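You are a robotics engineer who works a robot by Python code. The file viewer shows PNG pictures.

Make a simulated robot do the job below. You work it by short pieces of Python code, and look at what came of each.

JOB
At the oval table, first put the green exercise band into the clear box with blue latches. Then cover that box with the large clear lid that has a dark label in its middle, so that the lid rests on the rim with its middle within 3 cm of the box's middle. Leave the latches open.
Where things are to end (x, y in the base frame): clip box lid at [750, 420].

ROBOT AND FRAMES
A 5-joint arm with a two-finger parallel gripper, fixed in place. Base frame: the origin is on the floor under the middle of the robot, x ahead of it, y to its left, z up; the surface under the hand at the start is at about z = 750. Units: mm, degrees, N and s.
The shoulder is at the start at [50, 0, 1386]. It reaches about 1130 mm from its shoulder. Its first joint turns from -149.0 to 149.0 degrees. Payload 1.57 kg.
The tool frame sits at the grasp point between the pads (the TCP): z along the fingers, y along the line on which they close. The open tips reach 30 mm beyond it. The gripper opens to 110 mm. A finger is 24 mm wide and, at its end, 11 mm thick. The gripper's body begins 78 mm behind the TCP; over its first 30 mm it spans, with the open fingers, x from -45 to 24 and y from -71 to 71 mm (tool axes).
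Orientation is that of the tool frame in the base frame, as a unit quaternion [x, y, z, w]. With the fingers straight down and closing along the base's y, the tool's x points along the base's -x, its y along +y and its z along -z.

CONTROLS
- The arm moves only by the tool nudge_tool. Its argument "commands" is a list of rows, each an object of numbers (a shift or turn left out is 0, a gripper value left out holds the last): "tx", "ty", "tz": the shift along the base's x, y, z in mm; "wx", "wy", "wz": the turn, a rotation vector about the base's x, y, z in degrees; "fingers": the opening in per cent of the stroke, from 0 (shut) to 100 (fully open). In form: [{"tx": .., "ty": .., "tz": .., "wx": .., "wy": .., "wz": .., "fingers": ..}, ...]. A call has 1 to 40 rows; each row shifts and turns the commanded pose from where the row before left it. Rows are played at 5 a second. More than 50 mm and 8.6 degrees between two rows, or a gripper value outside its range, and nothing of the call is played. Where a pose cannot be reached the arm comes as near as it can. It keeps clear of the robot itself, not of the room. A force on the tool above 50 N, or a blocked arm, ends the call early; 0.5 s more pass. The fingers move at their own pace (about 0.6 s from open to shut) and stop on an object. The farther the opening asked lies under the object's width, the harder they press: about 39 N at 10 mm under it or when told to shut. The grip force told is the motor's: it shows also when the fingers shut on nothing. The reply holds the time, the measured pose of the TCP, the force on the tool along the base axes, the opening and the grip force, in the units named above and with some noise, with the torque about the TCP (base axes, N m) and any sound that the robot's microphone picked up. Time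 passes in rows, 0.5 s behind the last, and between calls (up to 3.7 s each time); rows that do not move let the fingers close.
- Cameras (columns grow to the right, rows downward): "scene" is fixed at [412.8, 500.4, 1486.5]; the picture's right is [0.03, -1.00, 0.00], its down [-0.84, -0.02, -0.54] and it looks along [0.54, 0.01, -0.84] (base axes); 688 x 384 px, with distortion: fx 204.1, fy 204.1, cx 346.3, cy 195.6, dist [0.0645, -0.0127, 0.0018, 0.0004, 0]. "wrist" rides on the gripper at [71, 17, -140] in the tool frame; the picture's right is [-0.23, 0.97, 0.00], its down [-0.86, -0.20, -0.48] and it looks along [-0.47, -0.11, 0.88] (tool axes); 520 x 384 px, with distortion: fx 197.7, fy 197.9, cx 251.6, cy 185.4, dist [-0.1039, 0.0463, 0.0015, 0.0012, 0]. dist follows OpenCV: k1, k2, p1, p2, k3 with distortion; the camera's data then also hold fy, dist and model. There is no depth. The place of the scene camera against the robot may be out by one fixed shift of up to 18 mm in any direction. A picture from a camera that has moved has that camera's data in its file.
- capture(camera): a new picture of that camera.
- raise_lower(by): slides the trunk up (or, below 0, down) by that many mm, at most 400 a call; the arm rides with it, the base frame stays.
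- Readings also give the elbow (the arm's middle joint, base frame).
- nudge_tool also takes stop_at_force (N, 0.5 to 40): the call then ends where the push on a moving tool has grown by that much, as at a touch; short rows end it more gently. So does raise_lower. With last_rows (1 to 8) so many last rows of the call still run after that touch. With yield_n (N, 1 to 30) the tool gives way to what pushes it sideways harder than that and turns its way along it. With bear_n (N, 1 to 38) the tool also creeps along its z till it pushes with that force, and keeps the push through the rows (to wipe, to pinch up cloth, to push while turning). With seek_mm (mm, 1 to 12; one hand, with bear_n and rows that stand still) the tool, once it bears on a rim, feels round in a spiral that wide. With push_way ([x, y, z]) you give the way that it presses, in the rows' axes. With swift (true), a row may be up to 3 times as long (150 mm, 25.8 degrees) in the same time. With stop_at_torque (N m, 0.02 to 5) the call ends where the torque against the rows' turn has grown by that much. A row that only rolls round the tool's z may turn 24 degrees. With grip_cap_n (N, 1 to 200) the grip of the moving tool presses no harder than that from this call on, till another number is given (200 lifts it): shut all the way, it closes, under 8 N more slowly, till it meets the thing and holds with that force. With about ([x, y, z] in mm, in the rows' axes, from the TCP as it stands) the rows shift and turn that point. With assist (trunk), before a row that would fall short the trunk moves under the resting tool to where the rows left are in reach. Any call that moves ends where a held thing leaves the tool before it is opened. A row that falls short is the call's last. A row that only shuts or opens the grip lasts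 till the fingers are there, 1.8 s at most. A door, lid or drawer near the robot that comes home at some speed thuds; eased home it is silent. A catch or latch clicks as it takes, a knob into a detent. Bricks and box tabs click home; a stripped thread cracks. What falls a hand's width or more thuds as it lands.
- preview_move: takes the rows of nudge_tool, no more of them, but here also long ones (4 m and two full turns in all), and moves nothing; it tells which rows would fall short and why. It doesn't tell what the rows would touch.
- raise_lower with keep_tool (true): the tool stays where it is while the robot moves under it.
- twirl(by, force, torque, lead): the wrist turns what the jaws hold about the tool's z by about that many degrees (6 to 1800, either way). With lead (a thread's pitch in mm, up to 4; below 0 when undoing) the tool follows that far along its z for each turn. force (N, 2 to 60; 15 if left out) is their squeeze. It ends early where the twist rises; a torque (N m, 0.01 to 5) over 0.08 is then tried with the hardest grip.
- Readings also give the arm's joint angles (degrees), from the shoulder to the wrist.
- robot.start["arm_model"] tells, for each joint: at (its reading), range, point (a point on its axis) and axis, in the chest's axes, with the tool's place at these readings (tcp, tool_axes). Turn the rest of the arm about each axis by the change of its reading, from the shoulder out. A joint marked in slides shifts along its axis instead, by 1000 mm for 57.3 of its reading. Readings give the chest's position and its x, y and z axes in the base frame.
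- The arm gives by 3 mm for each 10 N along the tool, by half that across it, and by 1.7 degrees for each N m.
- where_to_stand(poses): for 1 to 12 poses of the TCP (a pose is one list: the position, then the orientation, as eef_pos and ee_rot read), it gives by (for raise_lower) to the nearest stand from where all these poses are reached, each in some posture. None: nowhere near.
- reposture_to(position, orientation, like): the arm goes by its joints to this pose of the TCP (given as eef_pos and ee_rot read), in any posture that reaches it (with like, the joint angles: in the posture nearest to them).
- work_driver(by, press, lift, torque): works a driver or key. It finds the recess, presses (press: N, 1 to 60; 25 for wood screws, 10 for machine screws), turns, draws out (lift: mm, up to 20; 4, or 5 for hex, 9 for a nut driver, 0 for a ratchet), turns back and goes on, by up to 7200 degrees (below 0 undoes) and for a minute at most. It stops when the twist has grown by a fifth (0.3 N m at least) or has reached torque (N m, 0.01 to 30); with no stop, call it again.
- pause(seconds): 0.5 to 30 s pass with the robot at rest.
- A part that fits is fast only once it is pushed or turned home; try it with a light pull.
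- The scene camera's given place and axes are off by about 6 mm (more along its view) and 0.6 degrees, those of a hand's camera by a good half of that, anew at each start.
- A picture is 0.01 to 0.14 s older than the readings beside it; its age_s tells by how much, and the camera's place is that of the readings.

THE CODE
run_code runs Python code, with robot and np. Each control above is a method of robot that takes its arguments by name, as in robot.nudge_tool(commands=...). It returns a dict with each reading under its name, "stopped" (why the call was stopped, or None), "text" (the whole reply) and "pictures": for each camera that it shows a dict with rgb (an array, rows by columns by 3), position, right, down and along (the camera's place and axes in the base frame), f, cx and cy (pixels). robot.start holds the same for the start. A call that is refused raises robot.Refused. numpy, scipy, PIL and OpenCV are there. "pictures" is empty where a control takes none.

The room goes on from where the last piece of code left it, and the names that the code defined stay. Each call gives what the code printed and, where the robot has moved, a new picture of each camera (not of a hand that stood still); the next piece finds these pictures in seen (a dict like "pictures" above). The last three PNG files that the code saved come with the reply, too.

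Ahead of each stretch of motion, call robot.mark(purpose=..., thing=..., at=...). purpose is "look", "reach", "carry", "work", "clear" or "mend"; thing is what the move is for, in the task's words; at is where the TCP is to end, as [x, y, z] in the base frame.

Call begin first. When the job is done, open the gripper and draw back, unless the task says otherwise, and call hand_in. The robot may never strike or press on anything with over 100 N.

Request:
begin()

```text
The code runs in /workdir/runs/start0.
t: 0.0
eef_pos: [678.6, 46.0, 1148.2]
ee_rot: [0.001, 1.0, 0.0, -0.001]
wrist_force: [-0.6, -0.2, 0.1]
torque: [0.0, -0.02, -0.01]
grip_width: 109.9
gripper_force: 0.1
joint angles: [-4.1, 0.0, 0.0, 6.3, 0.0, -90.0, 4.1]
elbow: [580.4, 38.9, 1386.6]
trunk travel left (down, up): [-881.0, 89.0]
chest position: [0.9, 0.6, 1385.4]
chest axes: [[1.0, -0.0002, -0.0001], [0.0002, 1.0, 0.0], [0.0001, 0.0, 1.0]]
at 0 s; pictures: scene, wrist
```

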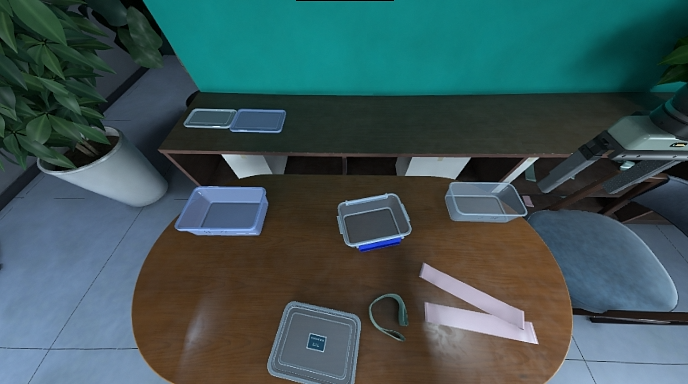

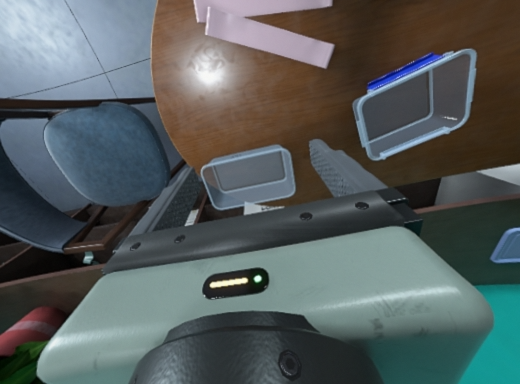

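```python
import cv2, json
from PIL import Image
s=robot.start
for k,v in s.items():
    if k not in('pictures',): print(k,':',v)
for c,p in s['pictures'].items():
    print(c,{k:v for k,v in p.items() if k!='rgb'})
sc=s['pictures']['scene']
im=Image.fromarray(sc['rgb'])
im.resize((688*2,384*2),Image.LANCZOS).save('a.png')
im.crop((250,170,450,384)).resize((200*5,214*5),Image.LANCZOS).save('b.png')
Image.fromarray(s['pictures']['wrist']['rgb']).resize((520*3,384*3),Image.LANCZOS).save('c.png')
```

```text
stopped : None
text : t: 0.0
eef_pos: [678.6, 46.0, 1148.2]
ee_rot: [0.001, 1.0, 0.0, -0.001]
wrist_force: [-0.6, -0.2, 0.1]
torque: [0.0, -0.02, -0.01]
grip_width: 109.9
gripper_force: 0.1
joint angles: [-4.1, 0.0, 0.0, 6.3, 0.0, -90.0, 4.1]
elbow: [580.4, 38.9, 1386.6]
trunk travel left (down, up): [-881.0, 89.0]
chest position: [0.9, 0.6, 1385.4]
chest axes: [[1.0, -0.0002, -0.0001], [0.0002, 1.0, 0.0], [0.0001, 0.0, 1.0]]
t : 0.0
eef_pos : [678.6, 46.0, 1148.2]
ee_rot : [0.001, 1.0, 0.0, -0.001]
wrist_force : [-0.6, -0.2, 0.1]
torque : [0.0, -0.02, -0.01]
grip_width : 109.9
gripper_force : 0.1
joint angles : [-4.1, 0.0, 0.0, 6.3, 0.0, -90.0, 4.1]
elbow : [580.4, 38.9, 1386.6]
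trunk travel left (down, up) : [-881.0, 89.0]
chest position : [0.9, 0.6, 1385.4]
chest axes : [[1.0, -0.0002, -0.0001], [0.0002, 1.0, 0.0], [0.0001, 0.0, 1.0]]
arm_model : {'at': [-4.1, 0.01, 0.0, 6.33, -0.01, -90.0, 4.12], 'range': [[-147.0, 147.0], [0.0, 0.0], [0.0, 0.0], [0.0, 22.0], [-164.0, 164.0], [-115.0, 115.0], [-172.0, 172.0]], 'point': [[49.9, 0.0, -109.8], [49.9, 0.0, 0.2], [448.9, 28.6, 0.2], [579.1, 37.9, 0.2], [579.1, 37.9, 0.2], [678.8, 45.1, 0.2], [678.8, 45.1, -64.8]], 'axis': [[0.0001, 0.0, -1.0], [0.0, 0.0, 0.0], [0.0, 0.0, 0.0], [0.9974, 0.0716, 0.0001], [0.9974, 0.0716, 0.0001], [0.0716, -0.9974, 0.0001], [0.0001, -0.0001, -1.0]], 'slides': [False, False, False, True, False, False, False], 'tcp': [678.8, 45.1, -237.8], 'tool_axes': [[-1.0, 0.0002, -0.0001], [0.0002, 1.0, -0.0001], [0.0001, -0.0001, -1.0]]}
scene {'position': array([ 412.8,  500.4, 1486.5]), 'right': array([ 0.0277, -0.9996,  0.    ]), 'down': array([-0.8437, -0.0234, -0.5363]), 'along': array([ 0.5361,  0.0149, -0.844 ]), 'f': 204.1, 'cx': 346.3, 'cy': 195.6, 'fy': 204.1, 'dist': array([ 0.0645, -0.0127,  0.0018,  0.0004,  0.    ]), 'model': 'radial', 'age_s': 0.087}
wrist {'position': array([ 608.8,   60.7, 1286.8]), 'right': array([2.278e-01, 9.736e-01, 1.000e-04]), 'down': array([ 0.8545, -0.2   ,  0.4794]), 'along': array([ 0.4668, -0.1091, -0.8776]), 'f': 197.7, 'cx': 251.6, 'cy': 185.4, 'fy': 197.9, 'dist': array([-0.1039,  0.0463,  0.0015,  0.0012,  0.    ]), 'model': 'radial', 'age_s': 0.026}
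at 0 s; pictures: a.png, b.png, c.png
```

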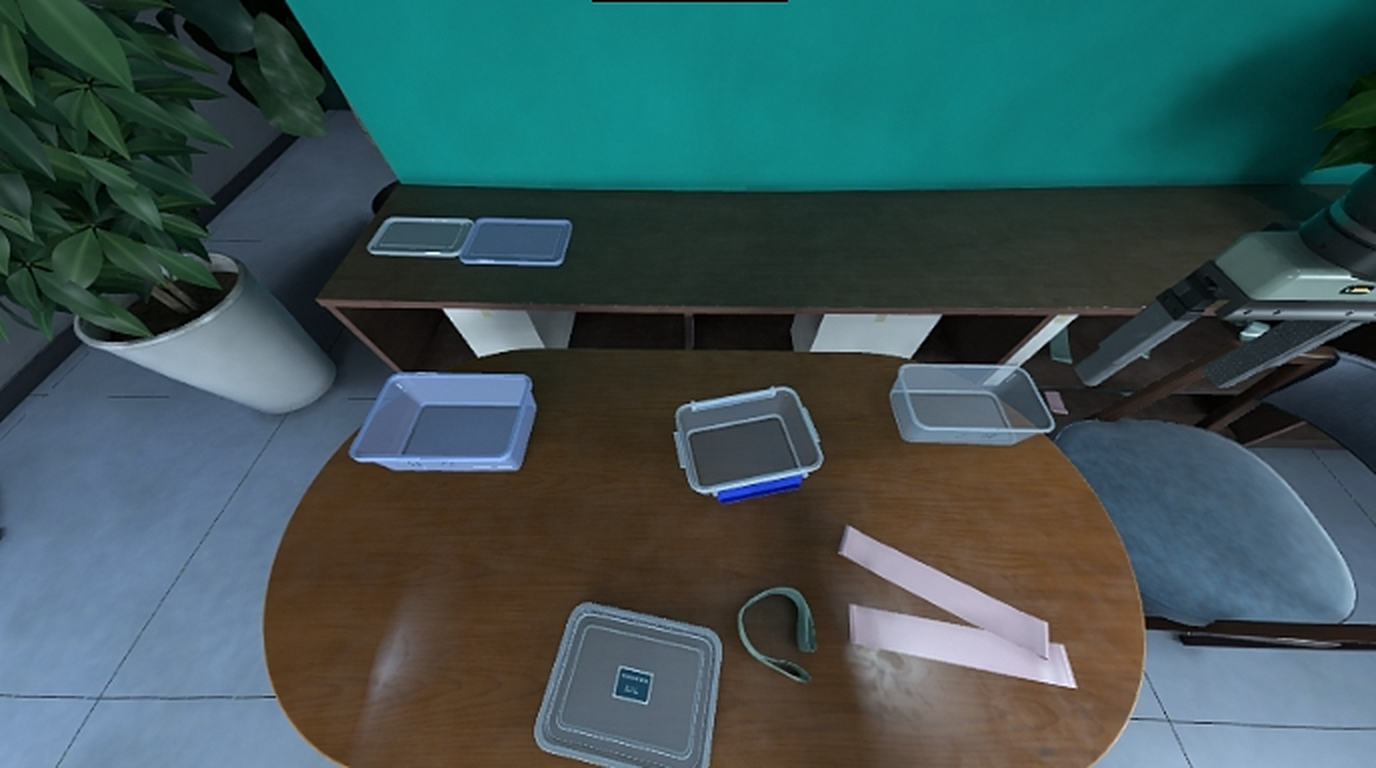

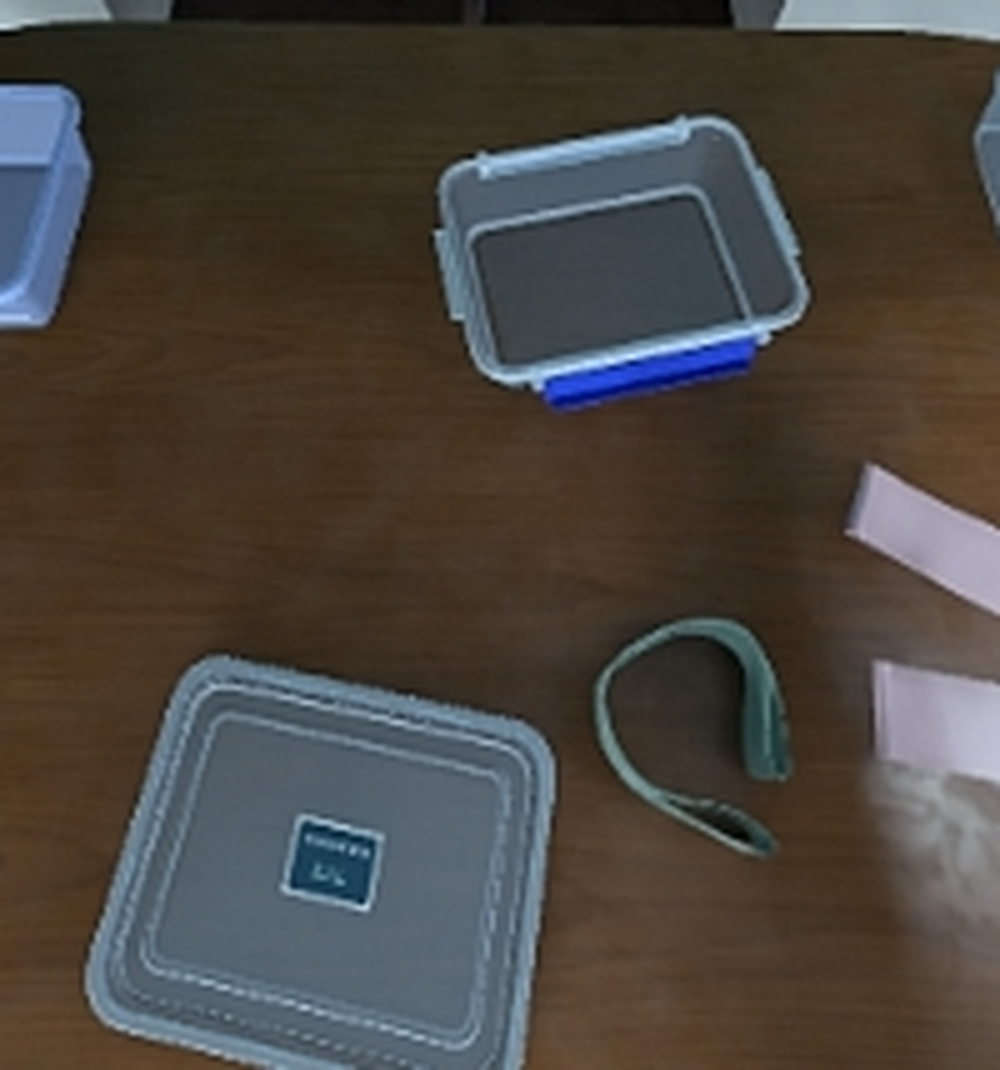

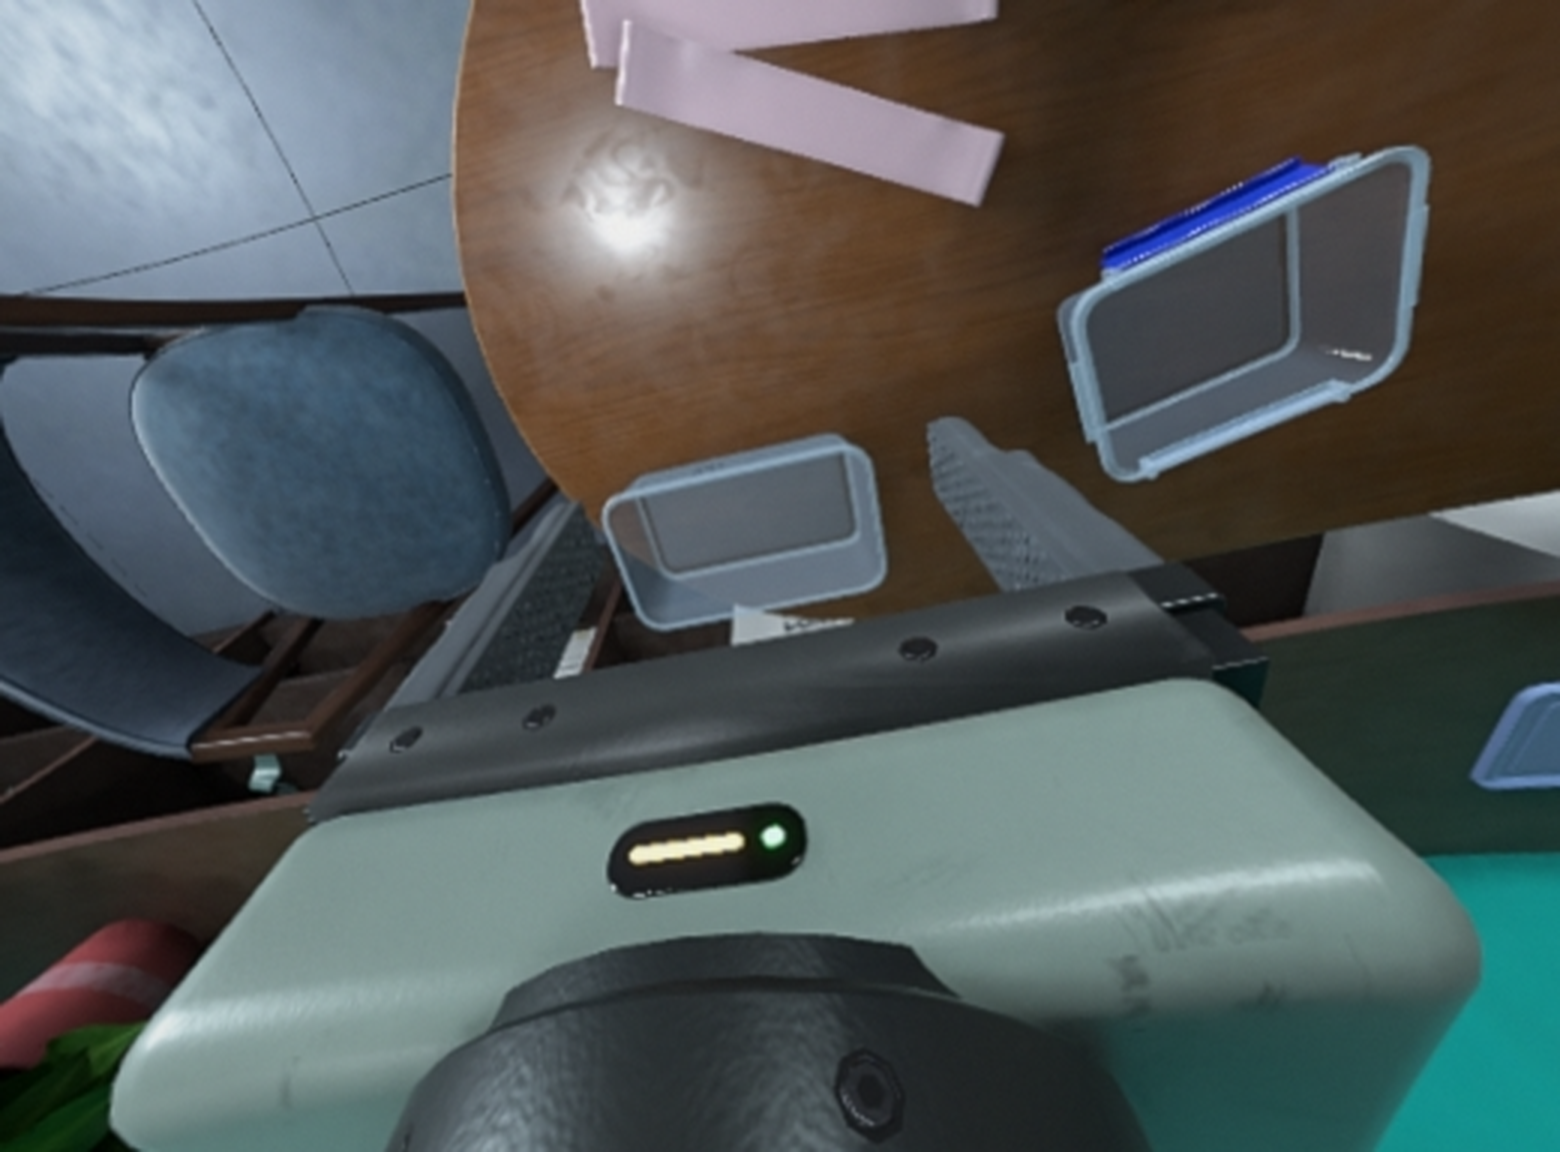

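```python
from scipy.spatial.transform import Rotation as Rot
def K(p): return np.array([[p['f'],0,p['cx']],[0,p['fy'],p['cy']],[0,0,1.]])
def Rc(p):
    R=np.array([p['right'],p['down'],p['along']],float)
    u,_,vt=np.linalg.svd(R); return u@vt
def ray(p,uv):
    uv=np.array(uv,float).reshape(-1,1,2)
    n=cv2.undistortPointsIter(uv,K(p),np.array(p['dist'],float),None,None,(3,100,1e-9)).reshape(-1,2)
    d=np.c_[n,np.ones(len(n))]@Rc(p)
    return d/np.linalg.norm(d,axis=1)[:,None]
def hit(p,uv,z):
    d=ray(p,uv);o=np.array(p['position'],float)
    return o+d*((z-o[2])/d[:,2])[:,None]
def proj(p,P):
    P=np.array(P,float).reshape(-1,3)
    c=(P-np.array(p['position']))@Rc(p).T
    x=c[:,0]/c[:,2];y=c[:,1]/c[:,2];k1,k2,p1,p2,k3=p['dist'];r2=x*x+y*y
    f=1+k1*r2+k2*r2*r2+k3*r2**3
    xd=x*f+2*p1*x*y+p2*(r2+2*x*x);yd=y*f+p1*(r2+2*y*y)+2*p2*x*y
    return np.c_[xd*p['f']+p['cx'],yd*p['fy']+p['cy']]
def tri(obs):
    A=np.zeros((3,3));b=np.zeros(3)
    for p,uv in obs:
        d=ray(p,uv)[0];M=np.eye(3)-np.outer(d,d);A+=M;b+=M@np.array(p['position'])
    X=np.linalg.solve(A,b)
    return X,[np.round(proj(p,X)[0]-uv,1) for p,uv in obs]
def avg(cam,n=8):
    ims=[]
    for i in range(n):
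        p=robot.capture(camera=cam)['pictures'][cam];ims.append(p['rgb'].astype(float))
    p=dict(p);p['rgb']=np.clip(np.mean(ims,0),0,255).astype(np.uint8);return p
def crop(p,box,k,name,pts=None,gam=1.0):
    x0,y0,x1,y1=box
    a=p['rgb']
    if gam!=1: a=(255*(a/255.)**gam).astype(np.uint8)
    im=np.array(Image.fromarray(a).crop(box).resize(((x1-x0)*k,(y1-y0)*k),Image.BICUBIC))
    for u in range((x0//10+1)*10,x1,10):
        X=int((u-x0+.5)*k);cv2.line(im,(X,0),(X,6),(255,255,0),1)
        if u%20==0 or k>=6: cv2.putText(im,str(u),(X-12,18),0,.4,(255,255,0),1)
    for v in range((y0//10+1)*10,y1,10):
        Y=int((v-y0+.5)*k);cv2.line(im,(0,Y),(6,Y),(255,255,0),1)
        if v%20==0 or k>=6: cv2.putText(im,str(v),(8,Y+4),0,.4,(255,255,0),1)
    if pts is not None:
        for u,v in pts: cv2.circle(im,(int((u-x0+.5)*k),int((v-y0+.5)*k)),2,(255,0,0),-1)
    Image.fromarray(im).save(name)
def ortho(p,z,xr,yr,k,name,grid=50):
    xs=np.arange(xr[1],xr[0],-1/k);ys=np.arange(yr[1],yr[0],-1/k)
    X,Y=np.meshgrid(xs,ys,indexing='ij')
    uv=proj(p,np.c_[X.ravel(),Y.ravel(),np.full(X.size,z)]).astype(np.float32)
    im=cv2.remap(p['rgb'],uv[:,0].reshape(X.shape),uv[:,1].reshape(X.shape),cv2.INTER_CUBIC)
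    for x in range(int(np.ceil(xr[0]/grid))*grid,xr[1],grid):
        r=int((xr[1]-x)*k);cv2.putText(im,str(x),(2,r+4),0,.4,(255,255,0),1)
        for y in range(int(np.ceil(yr[0]/grid))*grid,yr[1],grid):
            c=int((yr[1]-y)*k);cv2.drawMarker(im,(c,r),(255,255,0),0,5)
    for y in range(int(np.ceil(yr[0]/grid))*grid,yr[1],grid):
        cv2.putText(im,str(y),(int((yr[1]-y)*k)-12,12),0,.4,(255,255,0),1)
    if name: Image.fromarray(im).save(name)
    return im
S0=avg('scene');W0=avg('wrist')
ortho(S0,750,(200,1000),(-200,1200),1,'a.png',100)
crop(S0,(260,285,420,384),9,'b.png')
crop(S0,(325,180,425,260),12,'c.png')
print(robot.capture(camera='scene')['text'])
```

```text
taken
at 0 s; pictures: a.png, b.png, c.png
```

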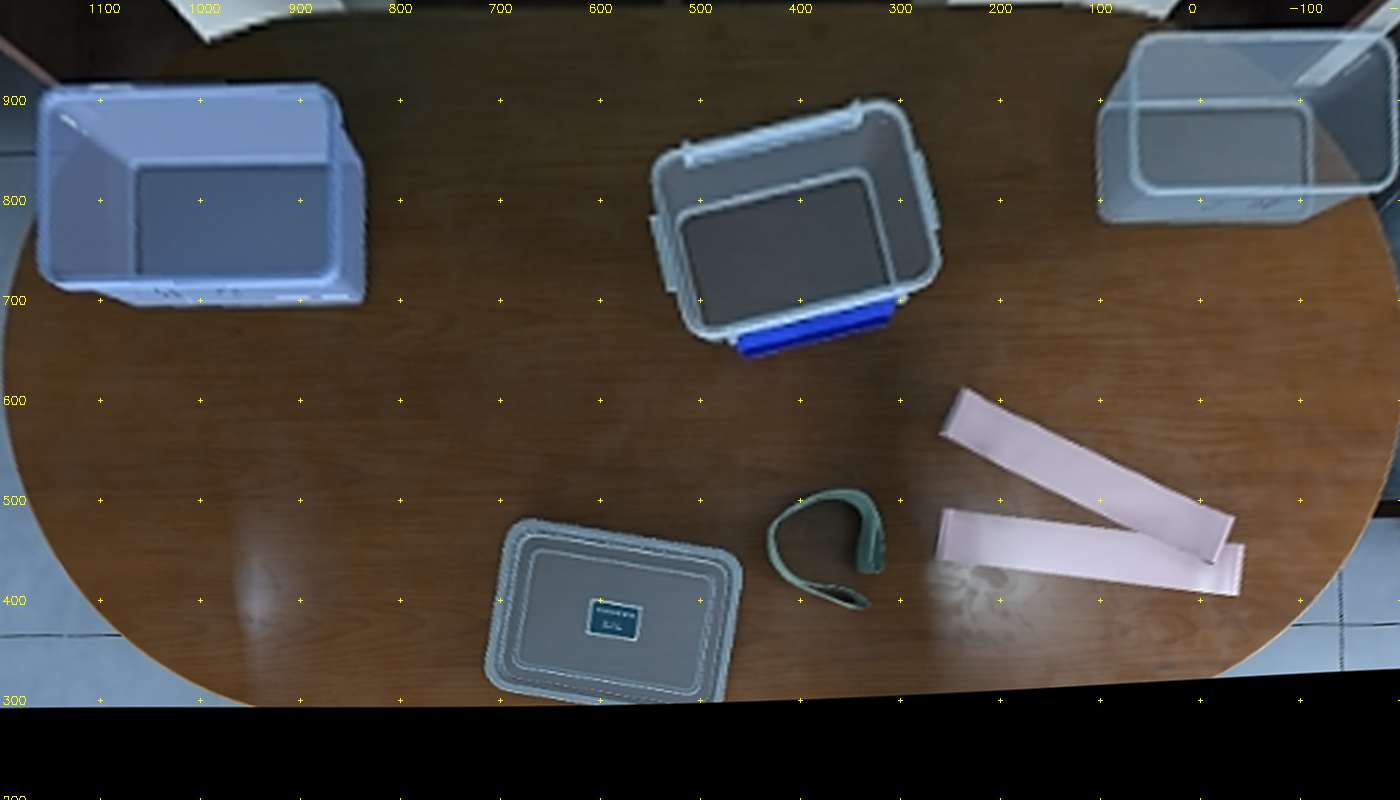

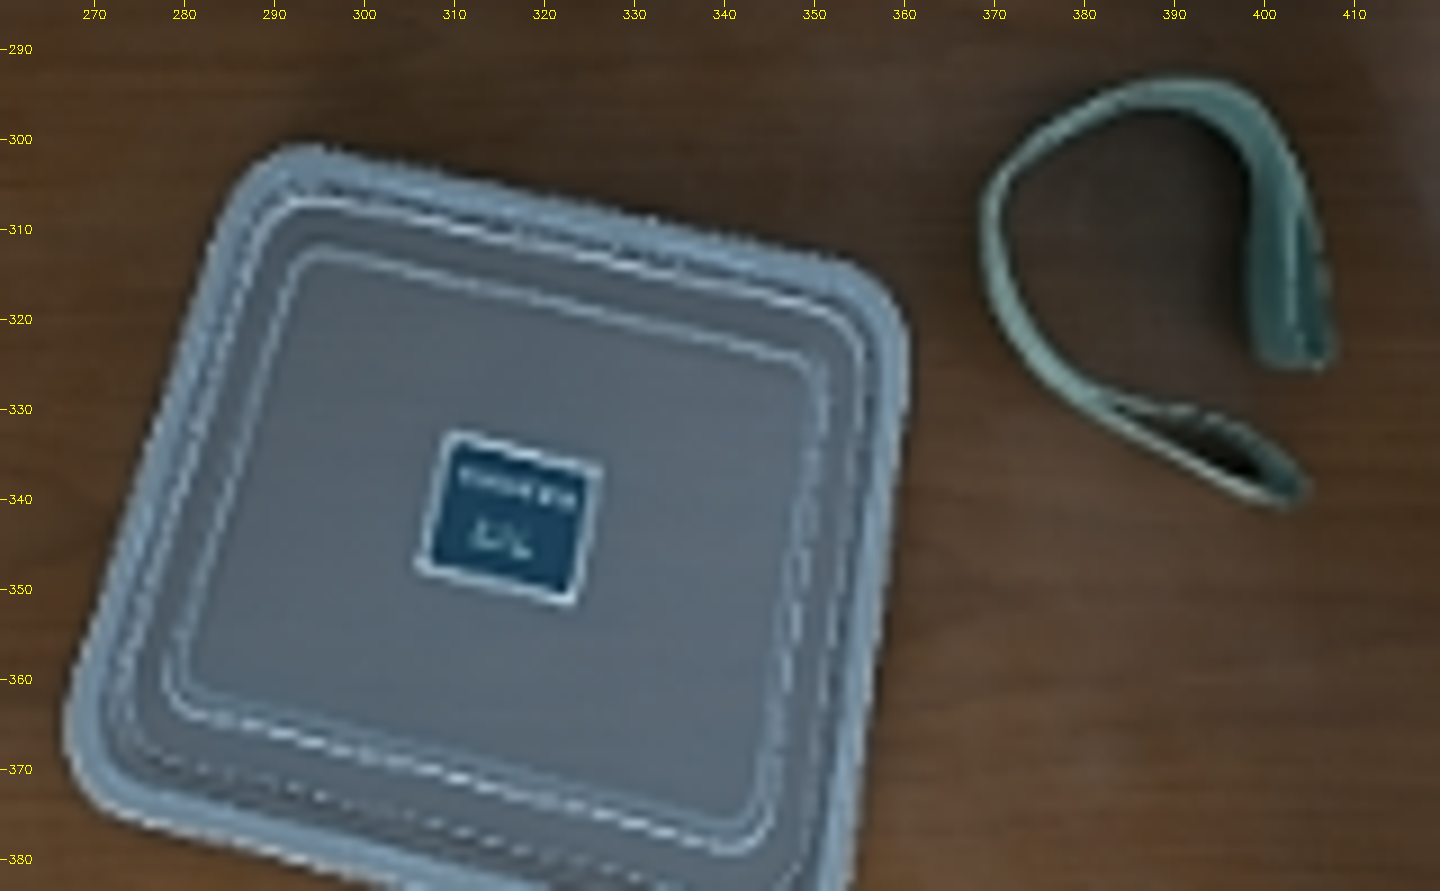

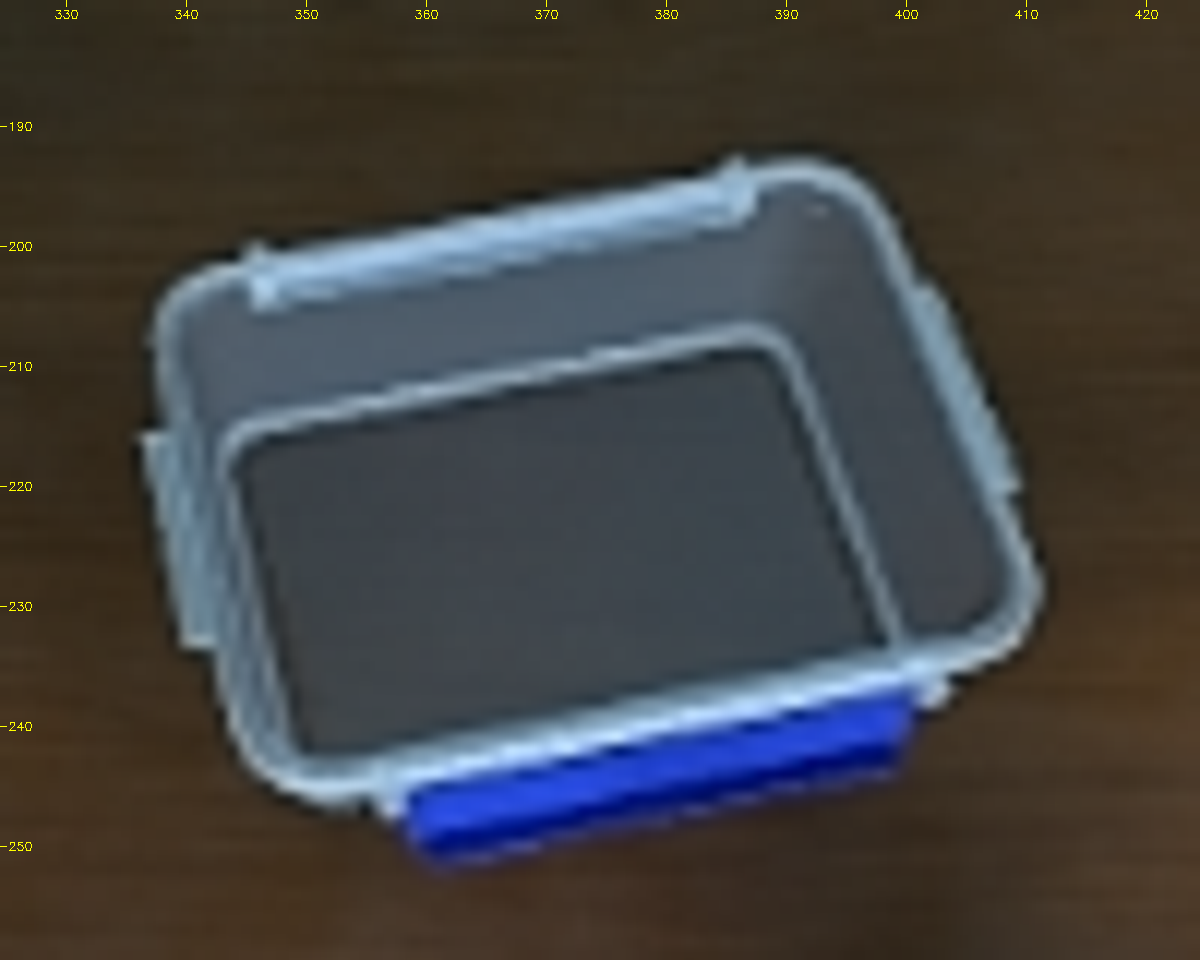

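```python
crop(W0,(345,40,485,170),9,'a.png')
a=ortho(W0,750,(380,1000),(-250,650),1,None,100);b=ortho(S0,750,(380,1000),(-250,650),1,None,100)
Image.fromarray(np.vstack([a,b])).save('b.png')
r=robot.preview_move(commands=[{'tx':-230,'ty':380,'tz':-200},{'tz':-160}])
print(r)
```

```text
{'stopped': None, 'text': "would fall short: row 1, 2 (row 1: the arm can't take that pose from this posture; short by 484.0 mm and 0.0 degrees; no clear posture reaches the last pose from here; with assist the robot looks for a place from which the rows are in reach)", 'would fall short': "row 1, 2 (row 1: the arm can't take that pose from this posture; short by 484.0 mm and 0.0 degrees; no clear posture reaches the last pose from here; with assist the robot looks for a place from which the rows are in reach)", 'pictures': {}}
at 0 s; pictures: scene, wrist, a.png, b.png
```

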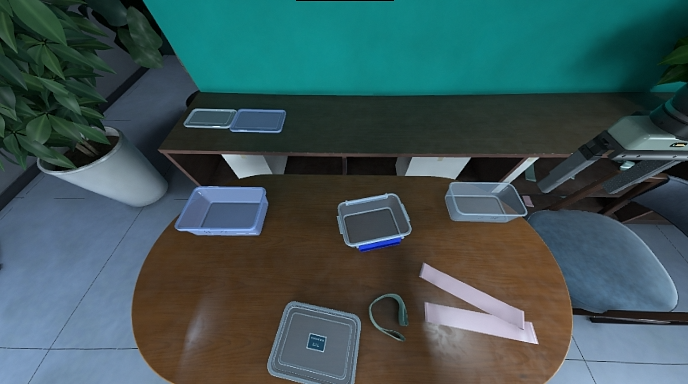

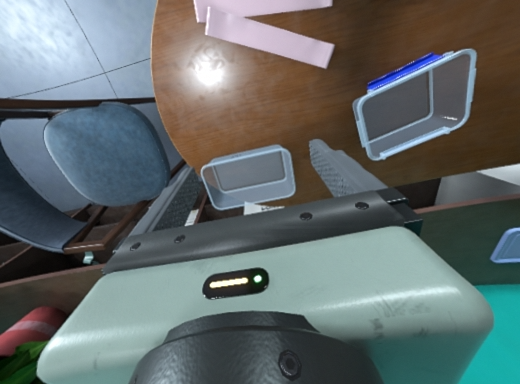

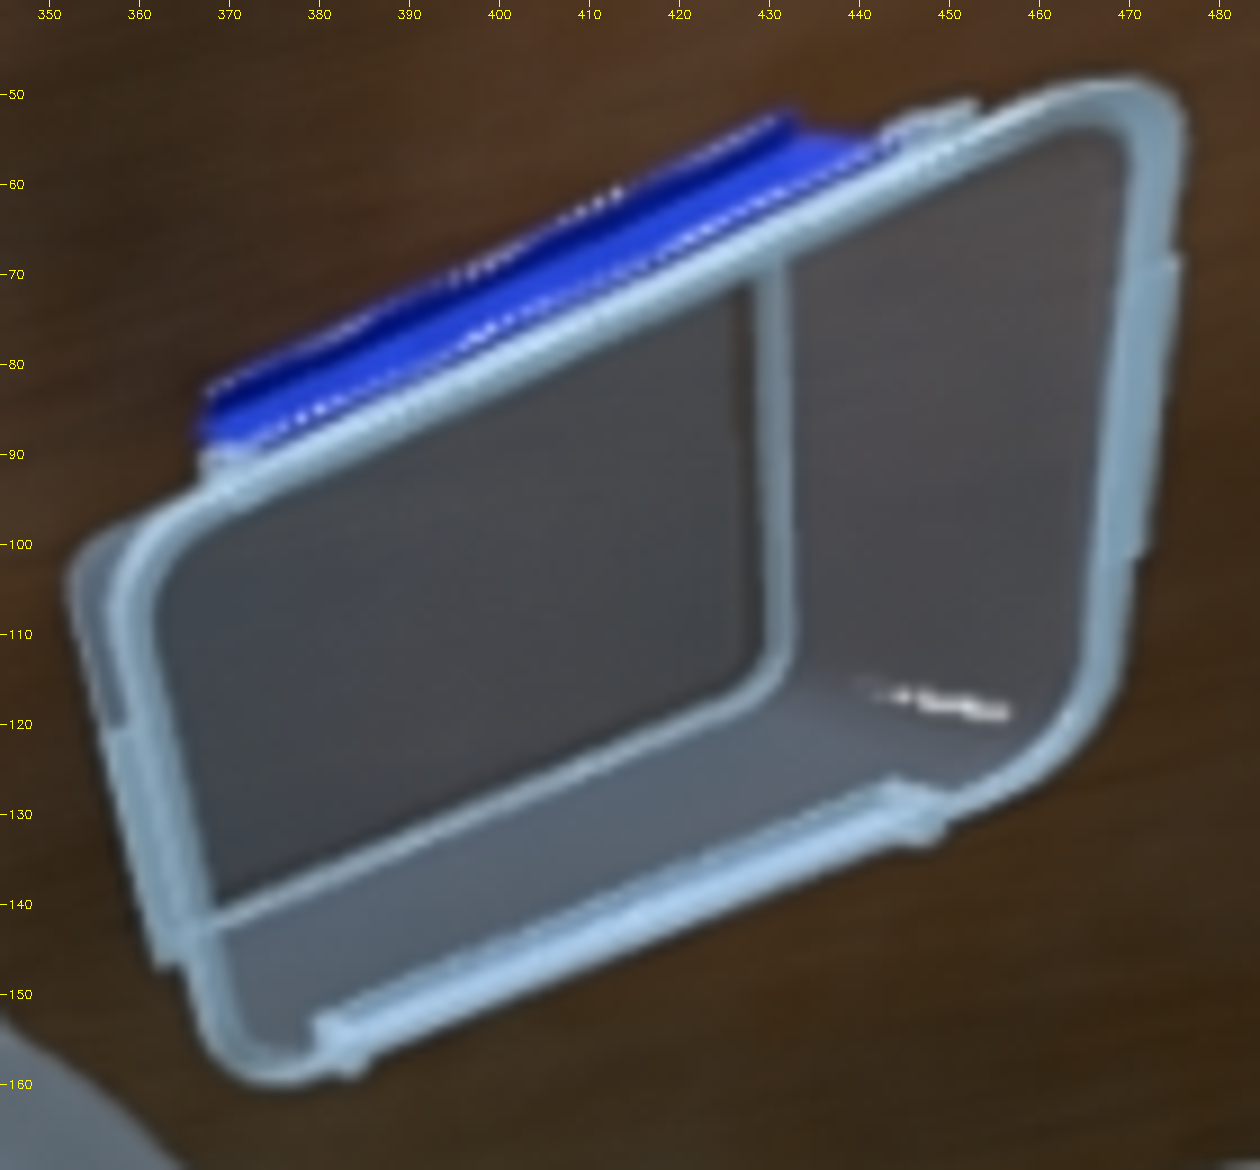

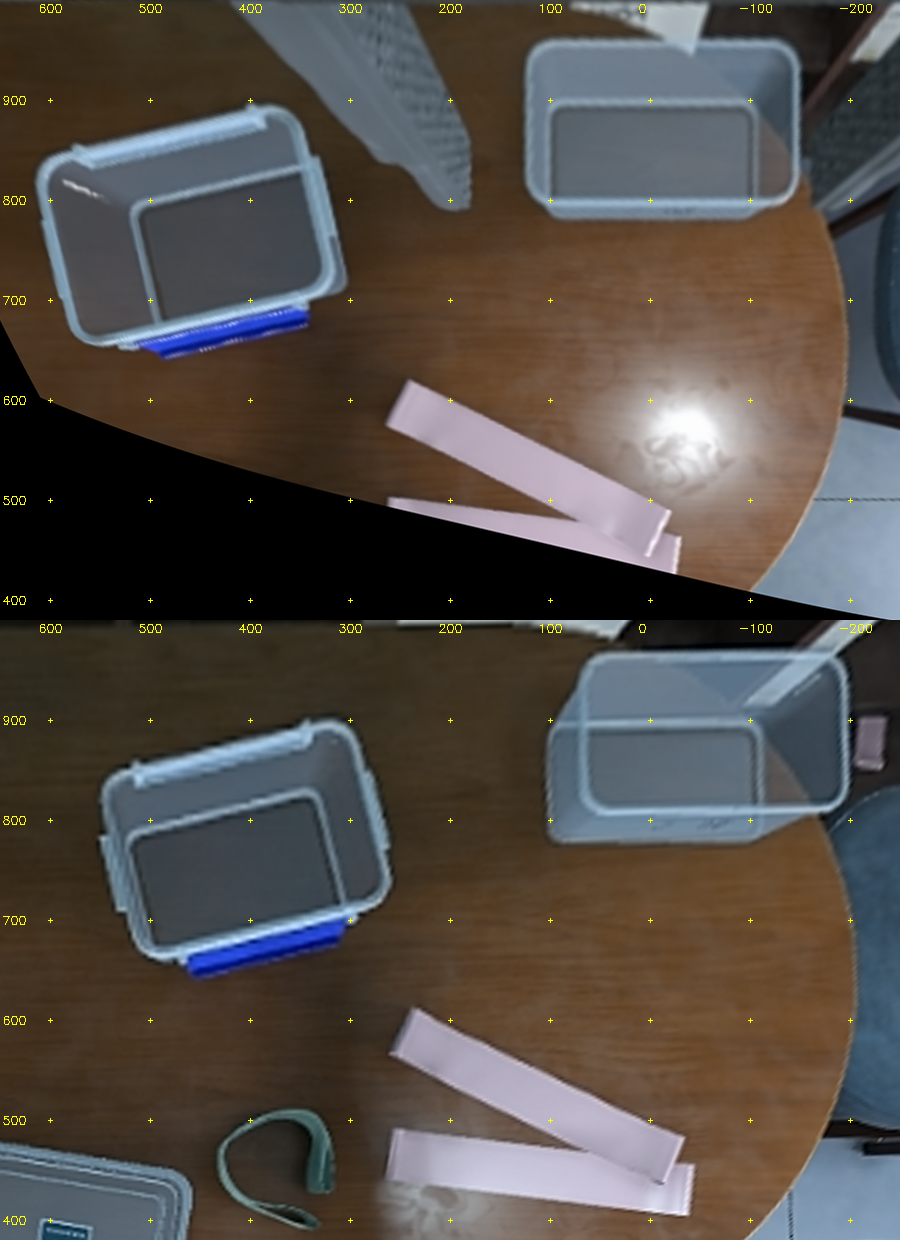

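```python
pairs={'farR lug':((386,193),(384,159)),'farL lug':((346,200.5),(448,133)),'L tab near':((340,233),(475.5,68)),'L tab far':((336.5,215.7),(472,101)),'R tab near':((409,220),(356.5,121)),'R tab far':((402,203.5),(362,146.5)),'bot farL':((344,216),(430.5,115))}
for k,(a,b) in pairs.items(): print(k,*tri([(S0,np.array(a)),(W0,np.array(b))]))
for dz in (-10,-20,-30,-50,-80,-120,-200,20,40,80):
    print(dz,robot.preview_move(commands=[{'tz':dz}])['text'])
print(robot.preview_move(commands=[{'tz':-20}]*15)['text'])
print(robot.preview_move(commands=[{'tx':-230,'ty':380}])['text'])
print(robot.where_to_stand(poses=[[450,425,790,0,1,0,0]]))
print(robot.where_to_stand(poses=[[450,425,790,0,1,0,0],[450,425,850,0,1,0,0]]))
print(robot.where_to_stand(poses=[[450,425,790,0,1,0,0],[450,425,950,0,1,0,0]]))
a=ortho(W0,830,(600,900),(250,600),2,None,50);b=ortho(S0,830,(600,900),(250,600),2,None,50)
Image.fromarray(np.hstack([a,b])).save('b.png')
```

```text
farR lug [858.288324   357.22575099 815.84162745] [array([-0.1, -0.7]), array([-0.4, -0.9])]
farL lug [822.70449094 513.31127296 812.38133101] [array([-0.1, -0.9]), array([-0.6, -1.3])]
L tab near [689.7310365  530.79347956 808.92439645] [array([-0.1, -0.8]), array([-0.4, -1.2])]
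L tab far [757.3835837  546.73775985 809.7784285 ] [array([-0.1, -0.9]), array([-0.5, -1.3])]
R tab near [744.36629577 283.9322635  814.52344341] [array([-0.2, -0.6]), array([-0.4, -0.9])]
R tab far [813.39586353 299.7349868  812.28322611] [array([-0.1, -0.4]), array([-0.2, -0.6])]
bot farL [790.74559632 520.76248538 742.92349737] [array([-0.1, -0.9]), array([-0.5, -1.2])]
-10 would fall short: row 1 (row 1: the arm can't take that pose from this posture; short by 10.0 mm and 0.0 degrees; no clear posture reaches the last pose from here; with assist the robot looks for a place from which the rows are in reach)
-20 would fall short: row 1 (row 1: the arm can't take that pose from this posture; short by 20.0 mm and 0.0 degrees; no clear posture reaches the last pose from here; with assist the robot looks for a place from which the rows are in reach)
-30 would fall short: row 1 (row 1: the arm can't take that pose from this posture; short by 30.0 mm and 0.0 degrees; no clear posture reaches the last pose from here; with assist the robot looks for a place from which the rows are in reach)
-50 would fall short: row 1 (row 1: the arm can't take that pose from this posture; short by 50.0 mm and 0.0 degrees; the last pose is in reach with the trunk moved by -50.0 mm; with assist the robot looks for a place from which the rows are in reach)
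-80 would fall short: row 1 (row 1: the arm can't take that pose from this posture; short by 80.0 mm and 0.0 degrees; no clear posture reaches the last pose from here; with assist the robot looks for a place from which the rows are in reach)
-120 would fall short: row 1 (row 1: the arm can't take that pose from this posture; short by 120.0 mm and 0.0 degrees; no clear posture reaches the last pose from here; with assist the robot looks for a place from which the rows are in reach)
-200 would fall short: row 1 (row 1: the arm can't take that pose from this posture; short by 200.0 mm and 0.0 degrees; the last pose is in reach with the trunk moved by -200.0 mm; with assist the robot looks for a place from which the rows are in reach)
20 would fall short: row 1 (row 1: the arm can't take that pose from this posture; short by 20.0 mm and 0.0 degrees; no clear posture reaches the last pose from here; with assist the robot looks for a place from which the rows are in reach)
40 would fall short: row 1 (row 1: the arm can't take that pose from this posture; short by 40.0 mm and 0.0 degrees; no clear posture reaches the last pose from here; with assist the robot looks for a place from which the rows are in reach)
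80 would fall short: row 1 (row 1: the arm can't take that pose from this posture; short by 80.0 mm and 0.0 degrees; no clear posture reaches the last pose from here; with assist the robot looks for a place from which the rows are in reach)
would fall short: row 1, 2, 3, 4, 5, 6, 7, 8, 9, 10, 11, 12, 13, 14, 15 (row 1: the arm can't take that pose from this posture; short by 20.0 mm and 0.0 degrees; the last pose is in reach with the trunk moved by -300.0 mm; with assist the robot looks for a place from which the rows are in reach)
every row is in reach
{'stopped': None, 'text': 'by: None', 'by': None, 'pictures': {}}
{'stopped': None, 'text': 'by: None', 'by': None, 'pictures': {}}
{'stopped': None, 'text': 'by: None', 'by': None, 'pictures': {}}
at 0 s; pictures: scene, wrist, b.png
```

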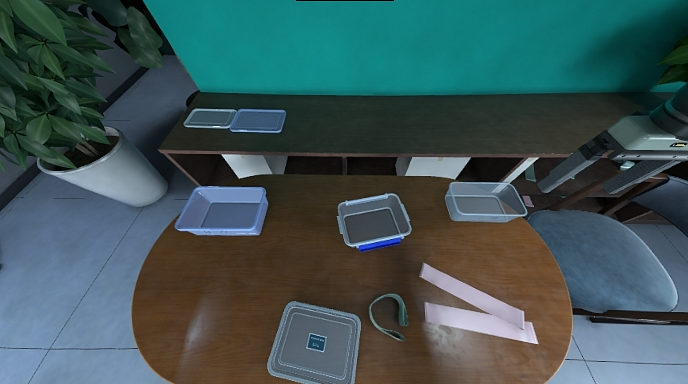

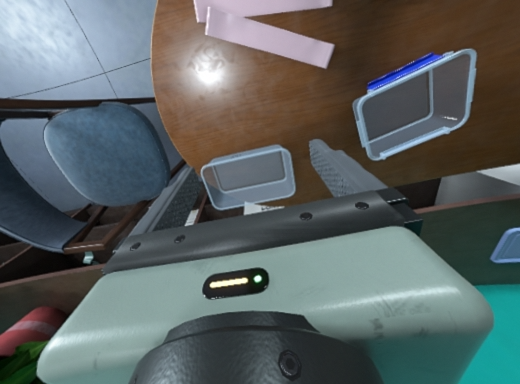

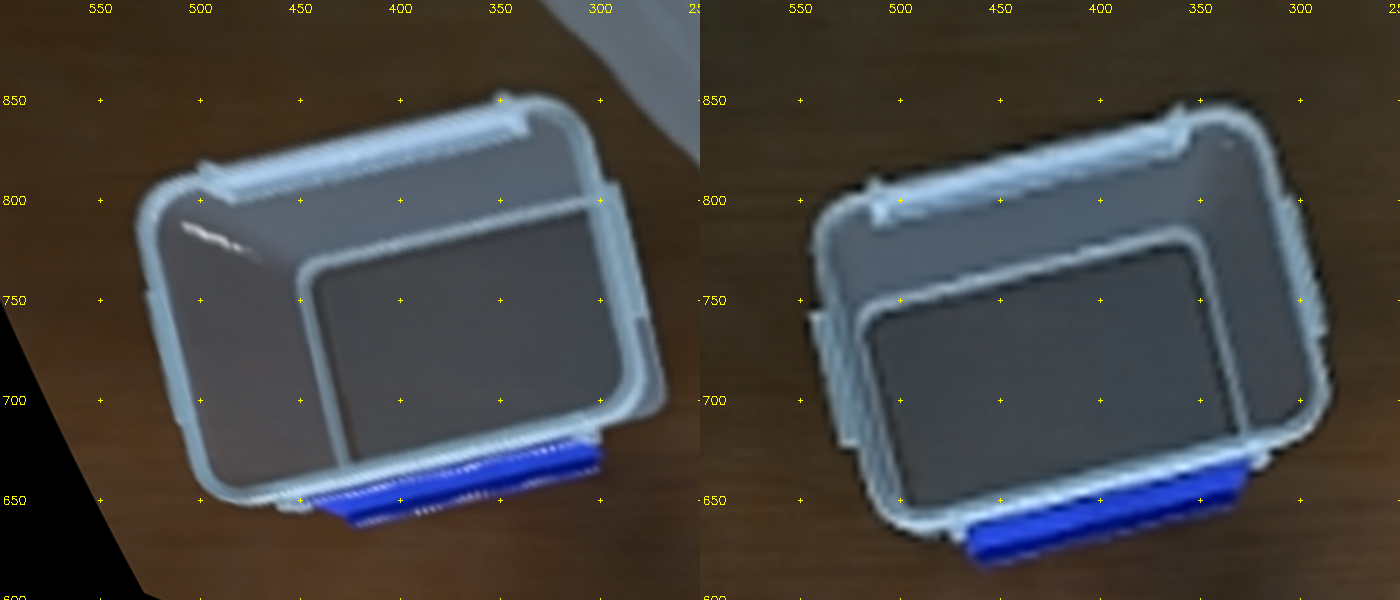

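```python
R0=Rot.from_quat([0,1,0,0])
def Rz(th): return Rot.from_euler('z',th,degrees=True)*R0
Rs=Rot.from_quat(s['ee_rot'])
camT=Rs.inv().apply(np.array(s['pictures']['wrist']['position'])-s['eef_pos']);camR=Rs.inv().apply(Rc(s['pictures']['wrist']))
def simcam(pos,R):
    p=dict(W0);p['position']=np.array(pos)+R.apply(camT);p['right'],p['down'],p['along']=R.apply(camR);return p
def simview(pos,R):
    p=simcam(pos,R);U,V=np.meshgrid(np.arange(520),np.arange(384))
    P=hit(p,np.c_[U.ravel(),V.ravel()],750);uv=proj(S0,P).astype(np.float32)
    im=cv2.remap(S0['rgb'],uv[:,0].reshape(U.shape),uv[:,1].reshape(U.shape),cv2.INTER_LINEAR)
    im[np.abs(P[:,0].reshape(U.shape)-260)<2]=(255,0,0)
    return im[:240]
Image.fromarray(np.vstack([np.hstack([simview([435,415,z],Rz(t)) for t in (0,35,135)]) for z in (950,800)])).save('a.png')
a=ortho(S0,800,(360,540),(290,480),4,None,20);b=ortho(S0,750,(360,540),(290,480),4,None,20)
Image.fromarray(np.hstack([a,b])).save('b.png')
```

```text
at 0 s; pictures: a.png, b.png
```

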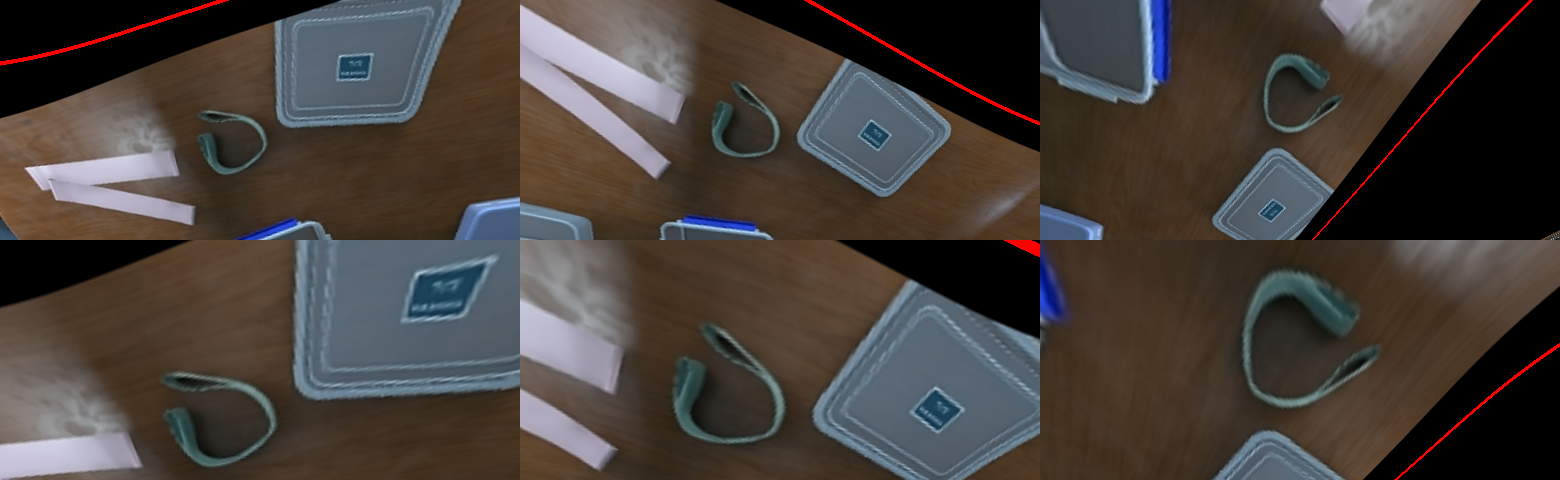

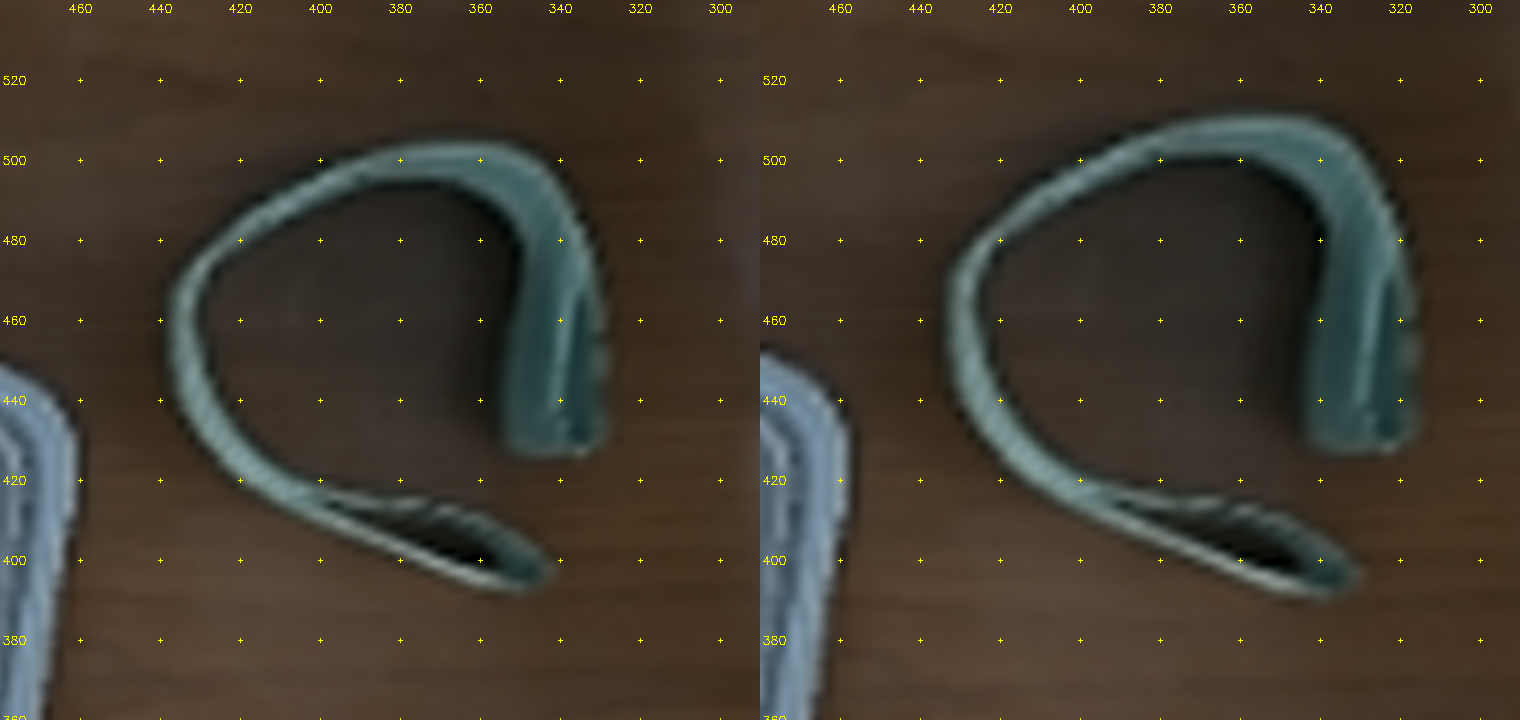

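```python
st=dict(s)
def upd(r,show=True):
    global st
    st=r
    if show: print(r['text'].replace('\n',' | '),'| STOP:',r['stopped'])
    return r
def yaw():
    R=Rot.from_quat(st['ee_rot'])*R0.inv();return R.as_euler('zyx',degrees=True)
def rows_to(xy,R=None,fingers=None,vmax=40,wmax=7,dz=0,nmin=2):
    d=np.r_[np.array(xy,float)-np.array(st['eef_pos'][:2]),dz]
    w=np.zeros(3) if R is None else (R*Rot.from_quat(st['ee_rot']).inv()).as_rotvec(degrees=True)
    n=int(max(nmin,np.ceil(1.5*np.linalg.norm(d)/vmax),np.ceil(1.5*np.linalg.norm(w)/wmax)))
    t=np.linspace(0,1,n+1);f=np.diff(3*t**2-2*t**3)
    rows=[dict(tx=float(d[0]*a),ty=float(d[1]*a),tz=float(d[2]*a),wx=float(w[0]*a),wy=float(w[1]*a),wz=float(w[2]*a)) for a in f]
    if fingers is not None: rows[0]['fingers']=fingers
    return rows
robot.mark(purpose='reach',thing='green exercise band',at=[452,430,800])
upd(robot.raise_lower(by=-210))
rows=rows_to([452,430],Rz(13),fingers=38)
print(robot.preview_move(commands=rows)['text'])
upd(robot.nudge_tool(commands=rows))
W1=avg('wrist');S1=avg('scene');st1=dict(st)
crop(W1,(0,0,520,260),3,'a.png')
```

```text
t: 2.7 | eef_pos: [679.8, 46.1, 937.9] | ee_rot: [0.001, 1.0, 0.0, -0.001] | wrist_force: [-0.7, 0.4, 0.6] | torque: [-0.02, -0.04, -0.02] | grip_width: 109.9 | gripper_force: 0.0 | joint angles: [-4.1, 0.0, 0.0, 6.4, 0.0, -90.0, 4.1] | elbow: [578.6, 39.6, 1176.3] | trunk travel left (down, up): [-671.0, 299.0] | chest position: [0.6, -0.2, 1176.2] | chest axes: [[1.0, -0.0002, 0.0], [0.0002, 1.0, 0.0], [0.0, 0.0, 1.0]] | STOP: None
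every row is in reach
t: 6.5 | eef_pos: [451.3, 428.7, 937.8] | ee_rot: [-0.115, 0.993, -0.001, 0.0] | wrist_force: [-0.2, 0.0, 0.2] | torque: [-0.01, 0.0, 0.01] | grip_width: 42.0 | gripper_force: 0.1 | joint angles: [-47.0, 0.0, 0.0, 3.9, -0.1, -90.1, 33.8] | elbow: [380.5, 357.5, 1175.1] | joints allow a turn about the tool's z of: [130.0, -200.0] | trunk travel left (down, up): [-671.0, 299.0] | chest position: [0.5, -0.1, 1176.7] | chest axes: [[1.0, -0.0002, 0.0], [0.0002, 1.0, -0.0001], [0.0, 0.0001, 1.0]] | STOP: None
at 7 s; pictures: scene, wrist, a.png
```

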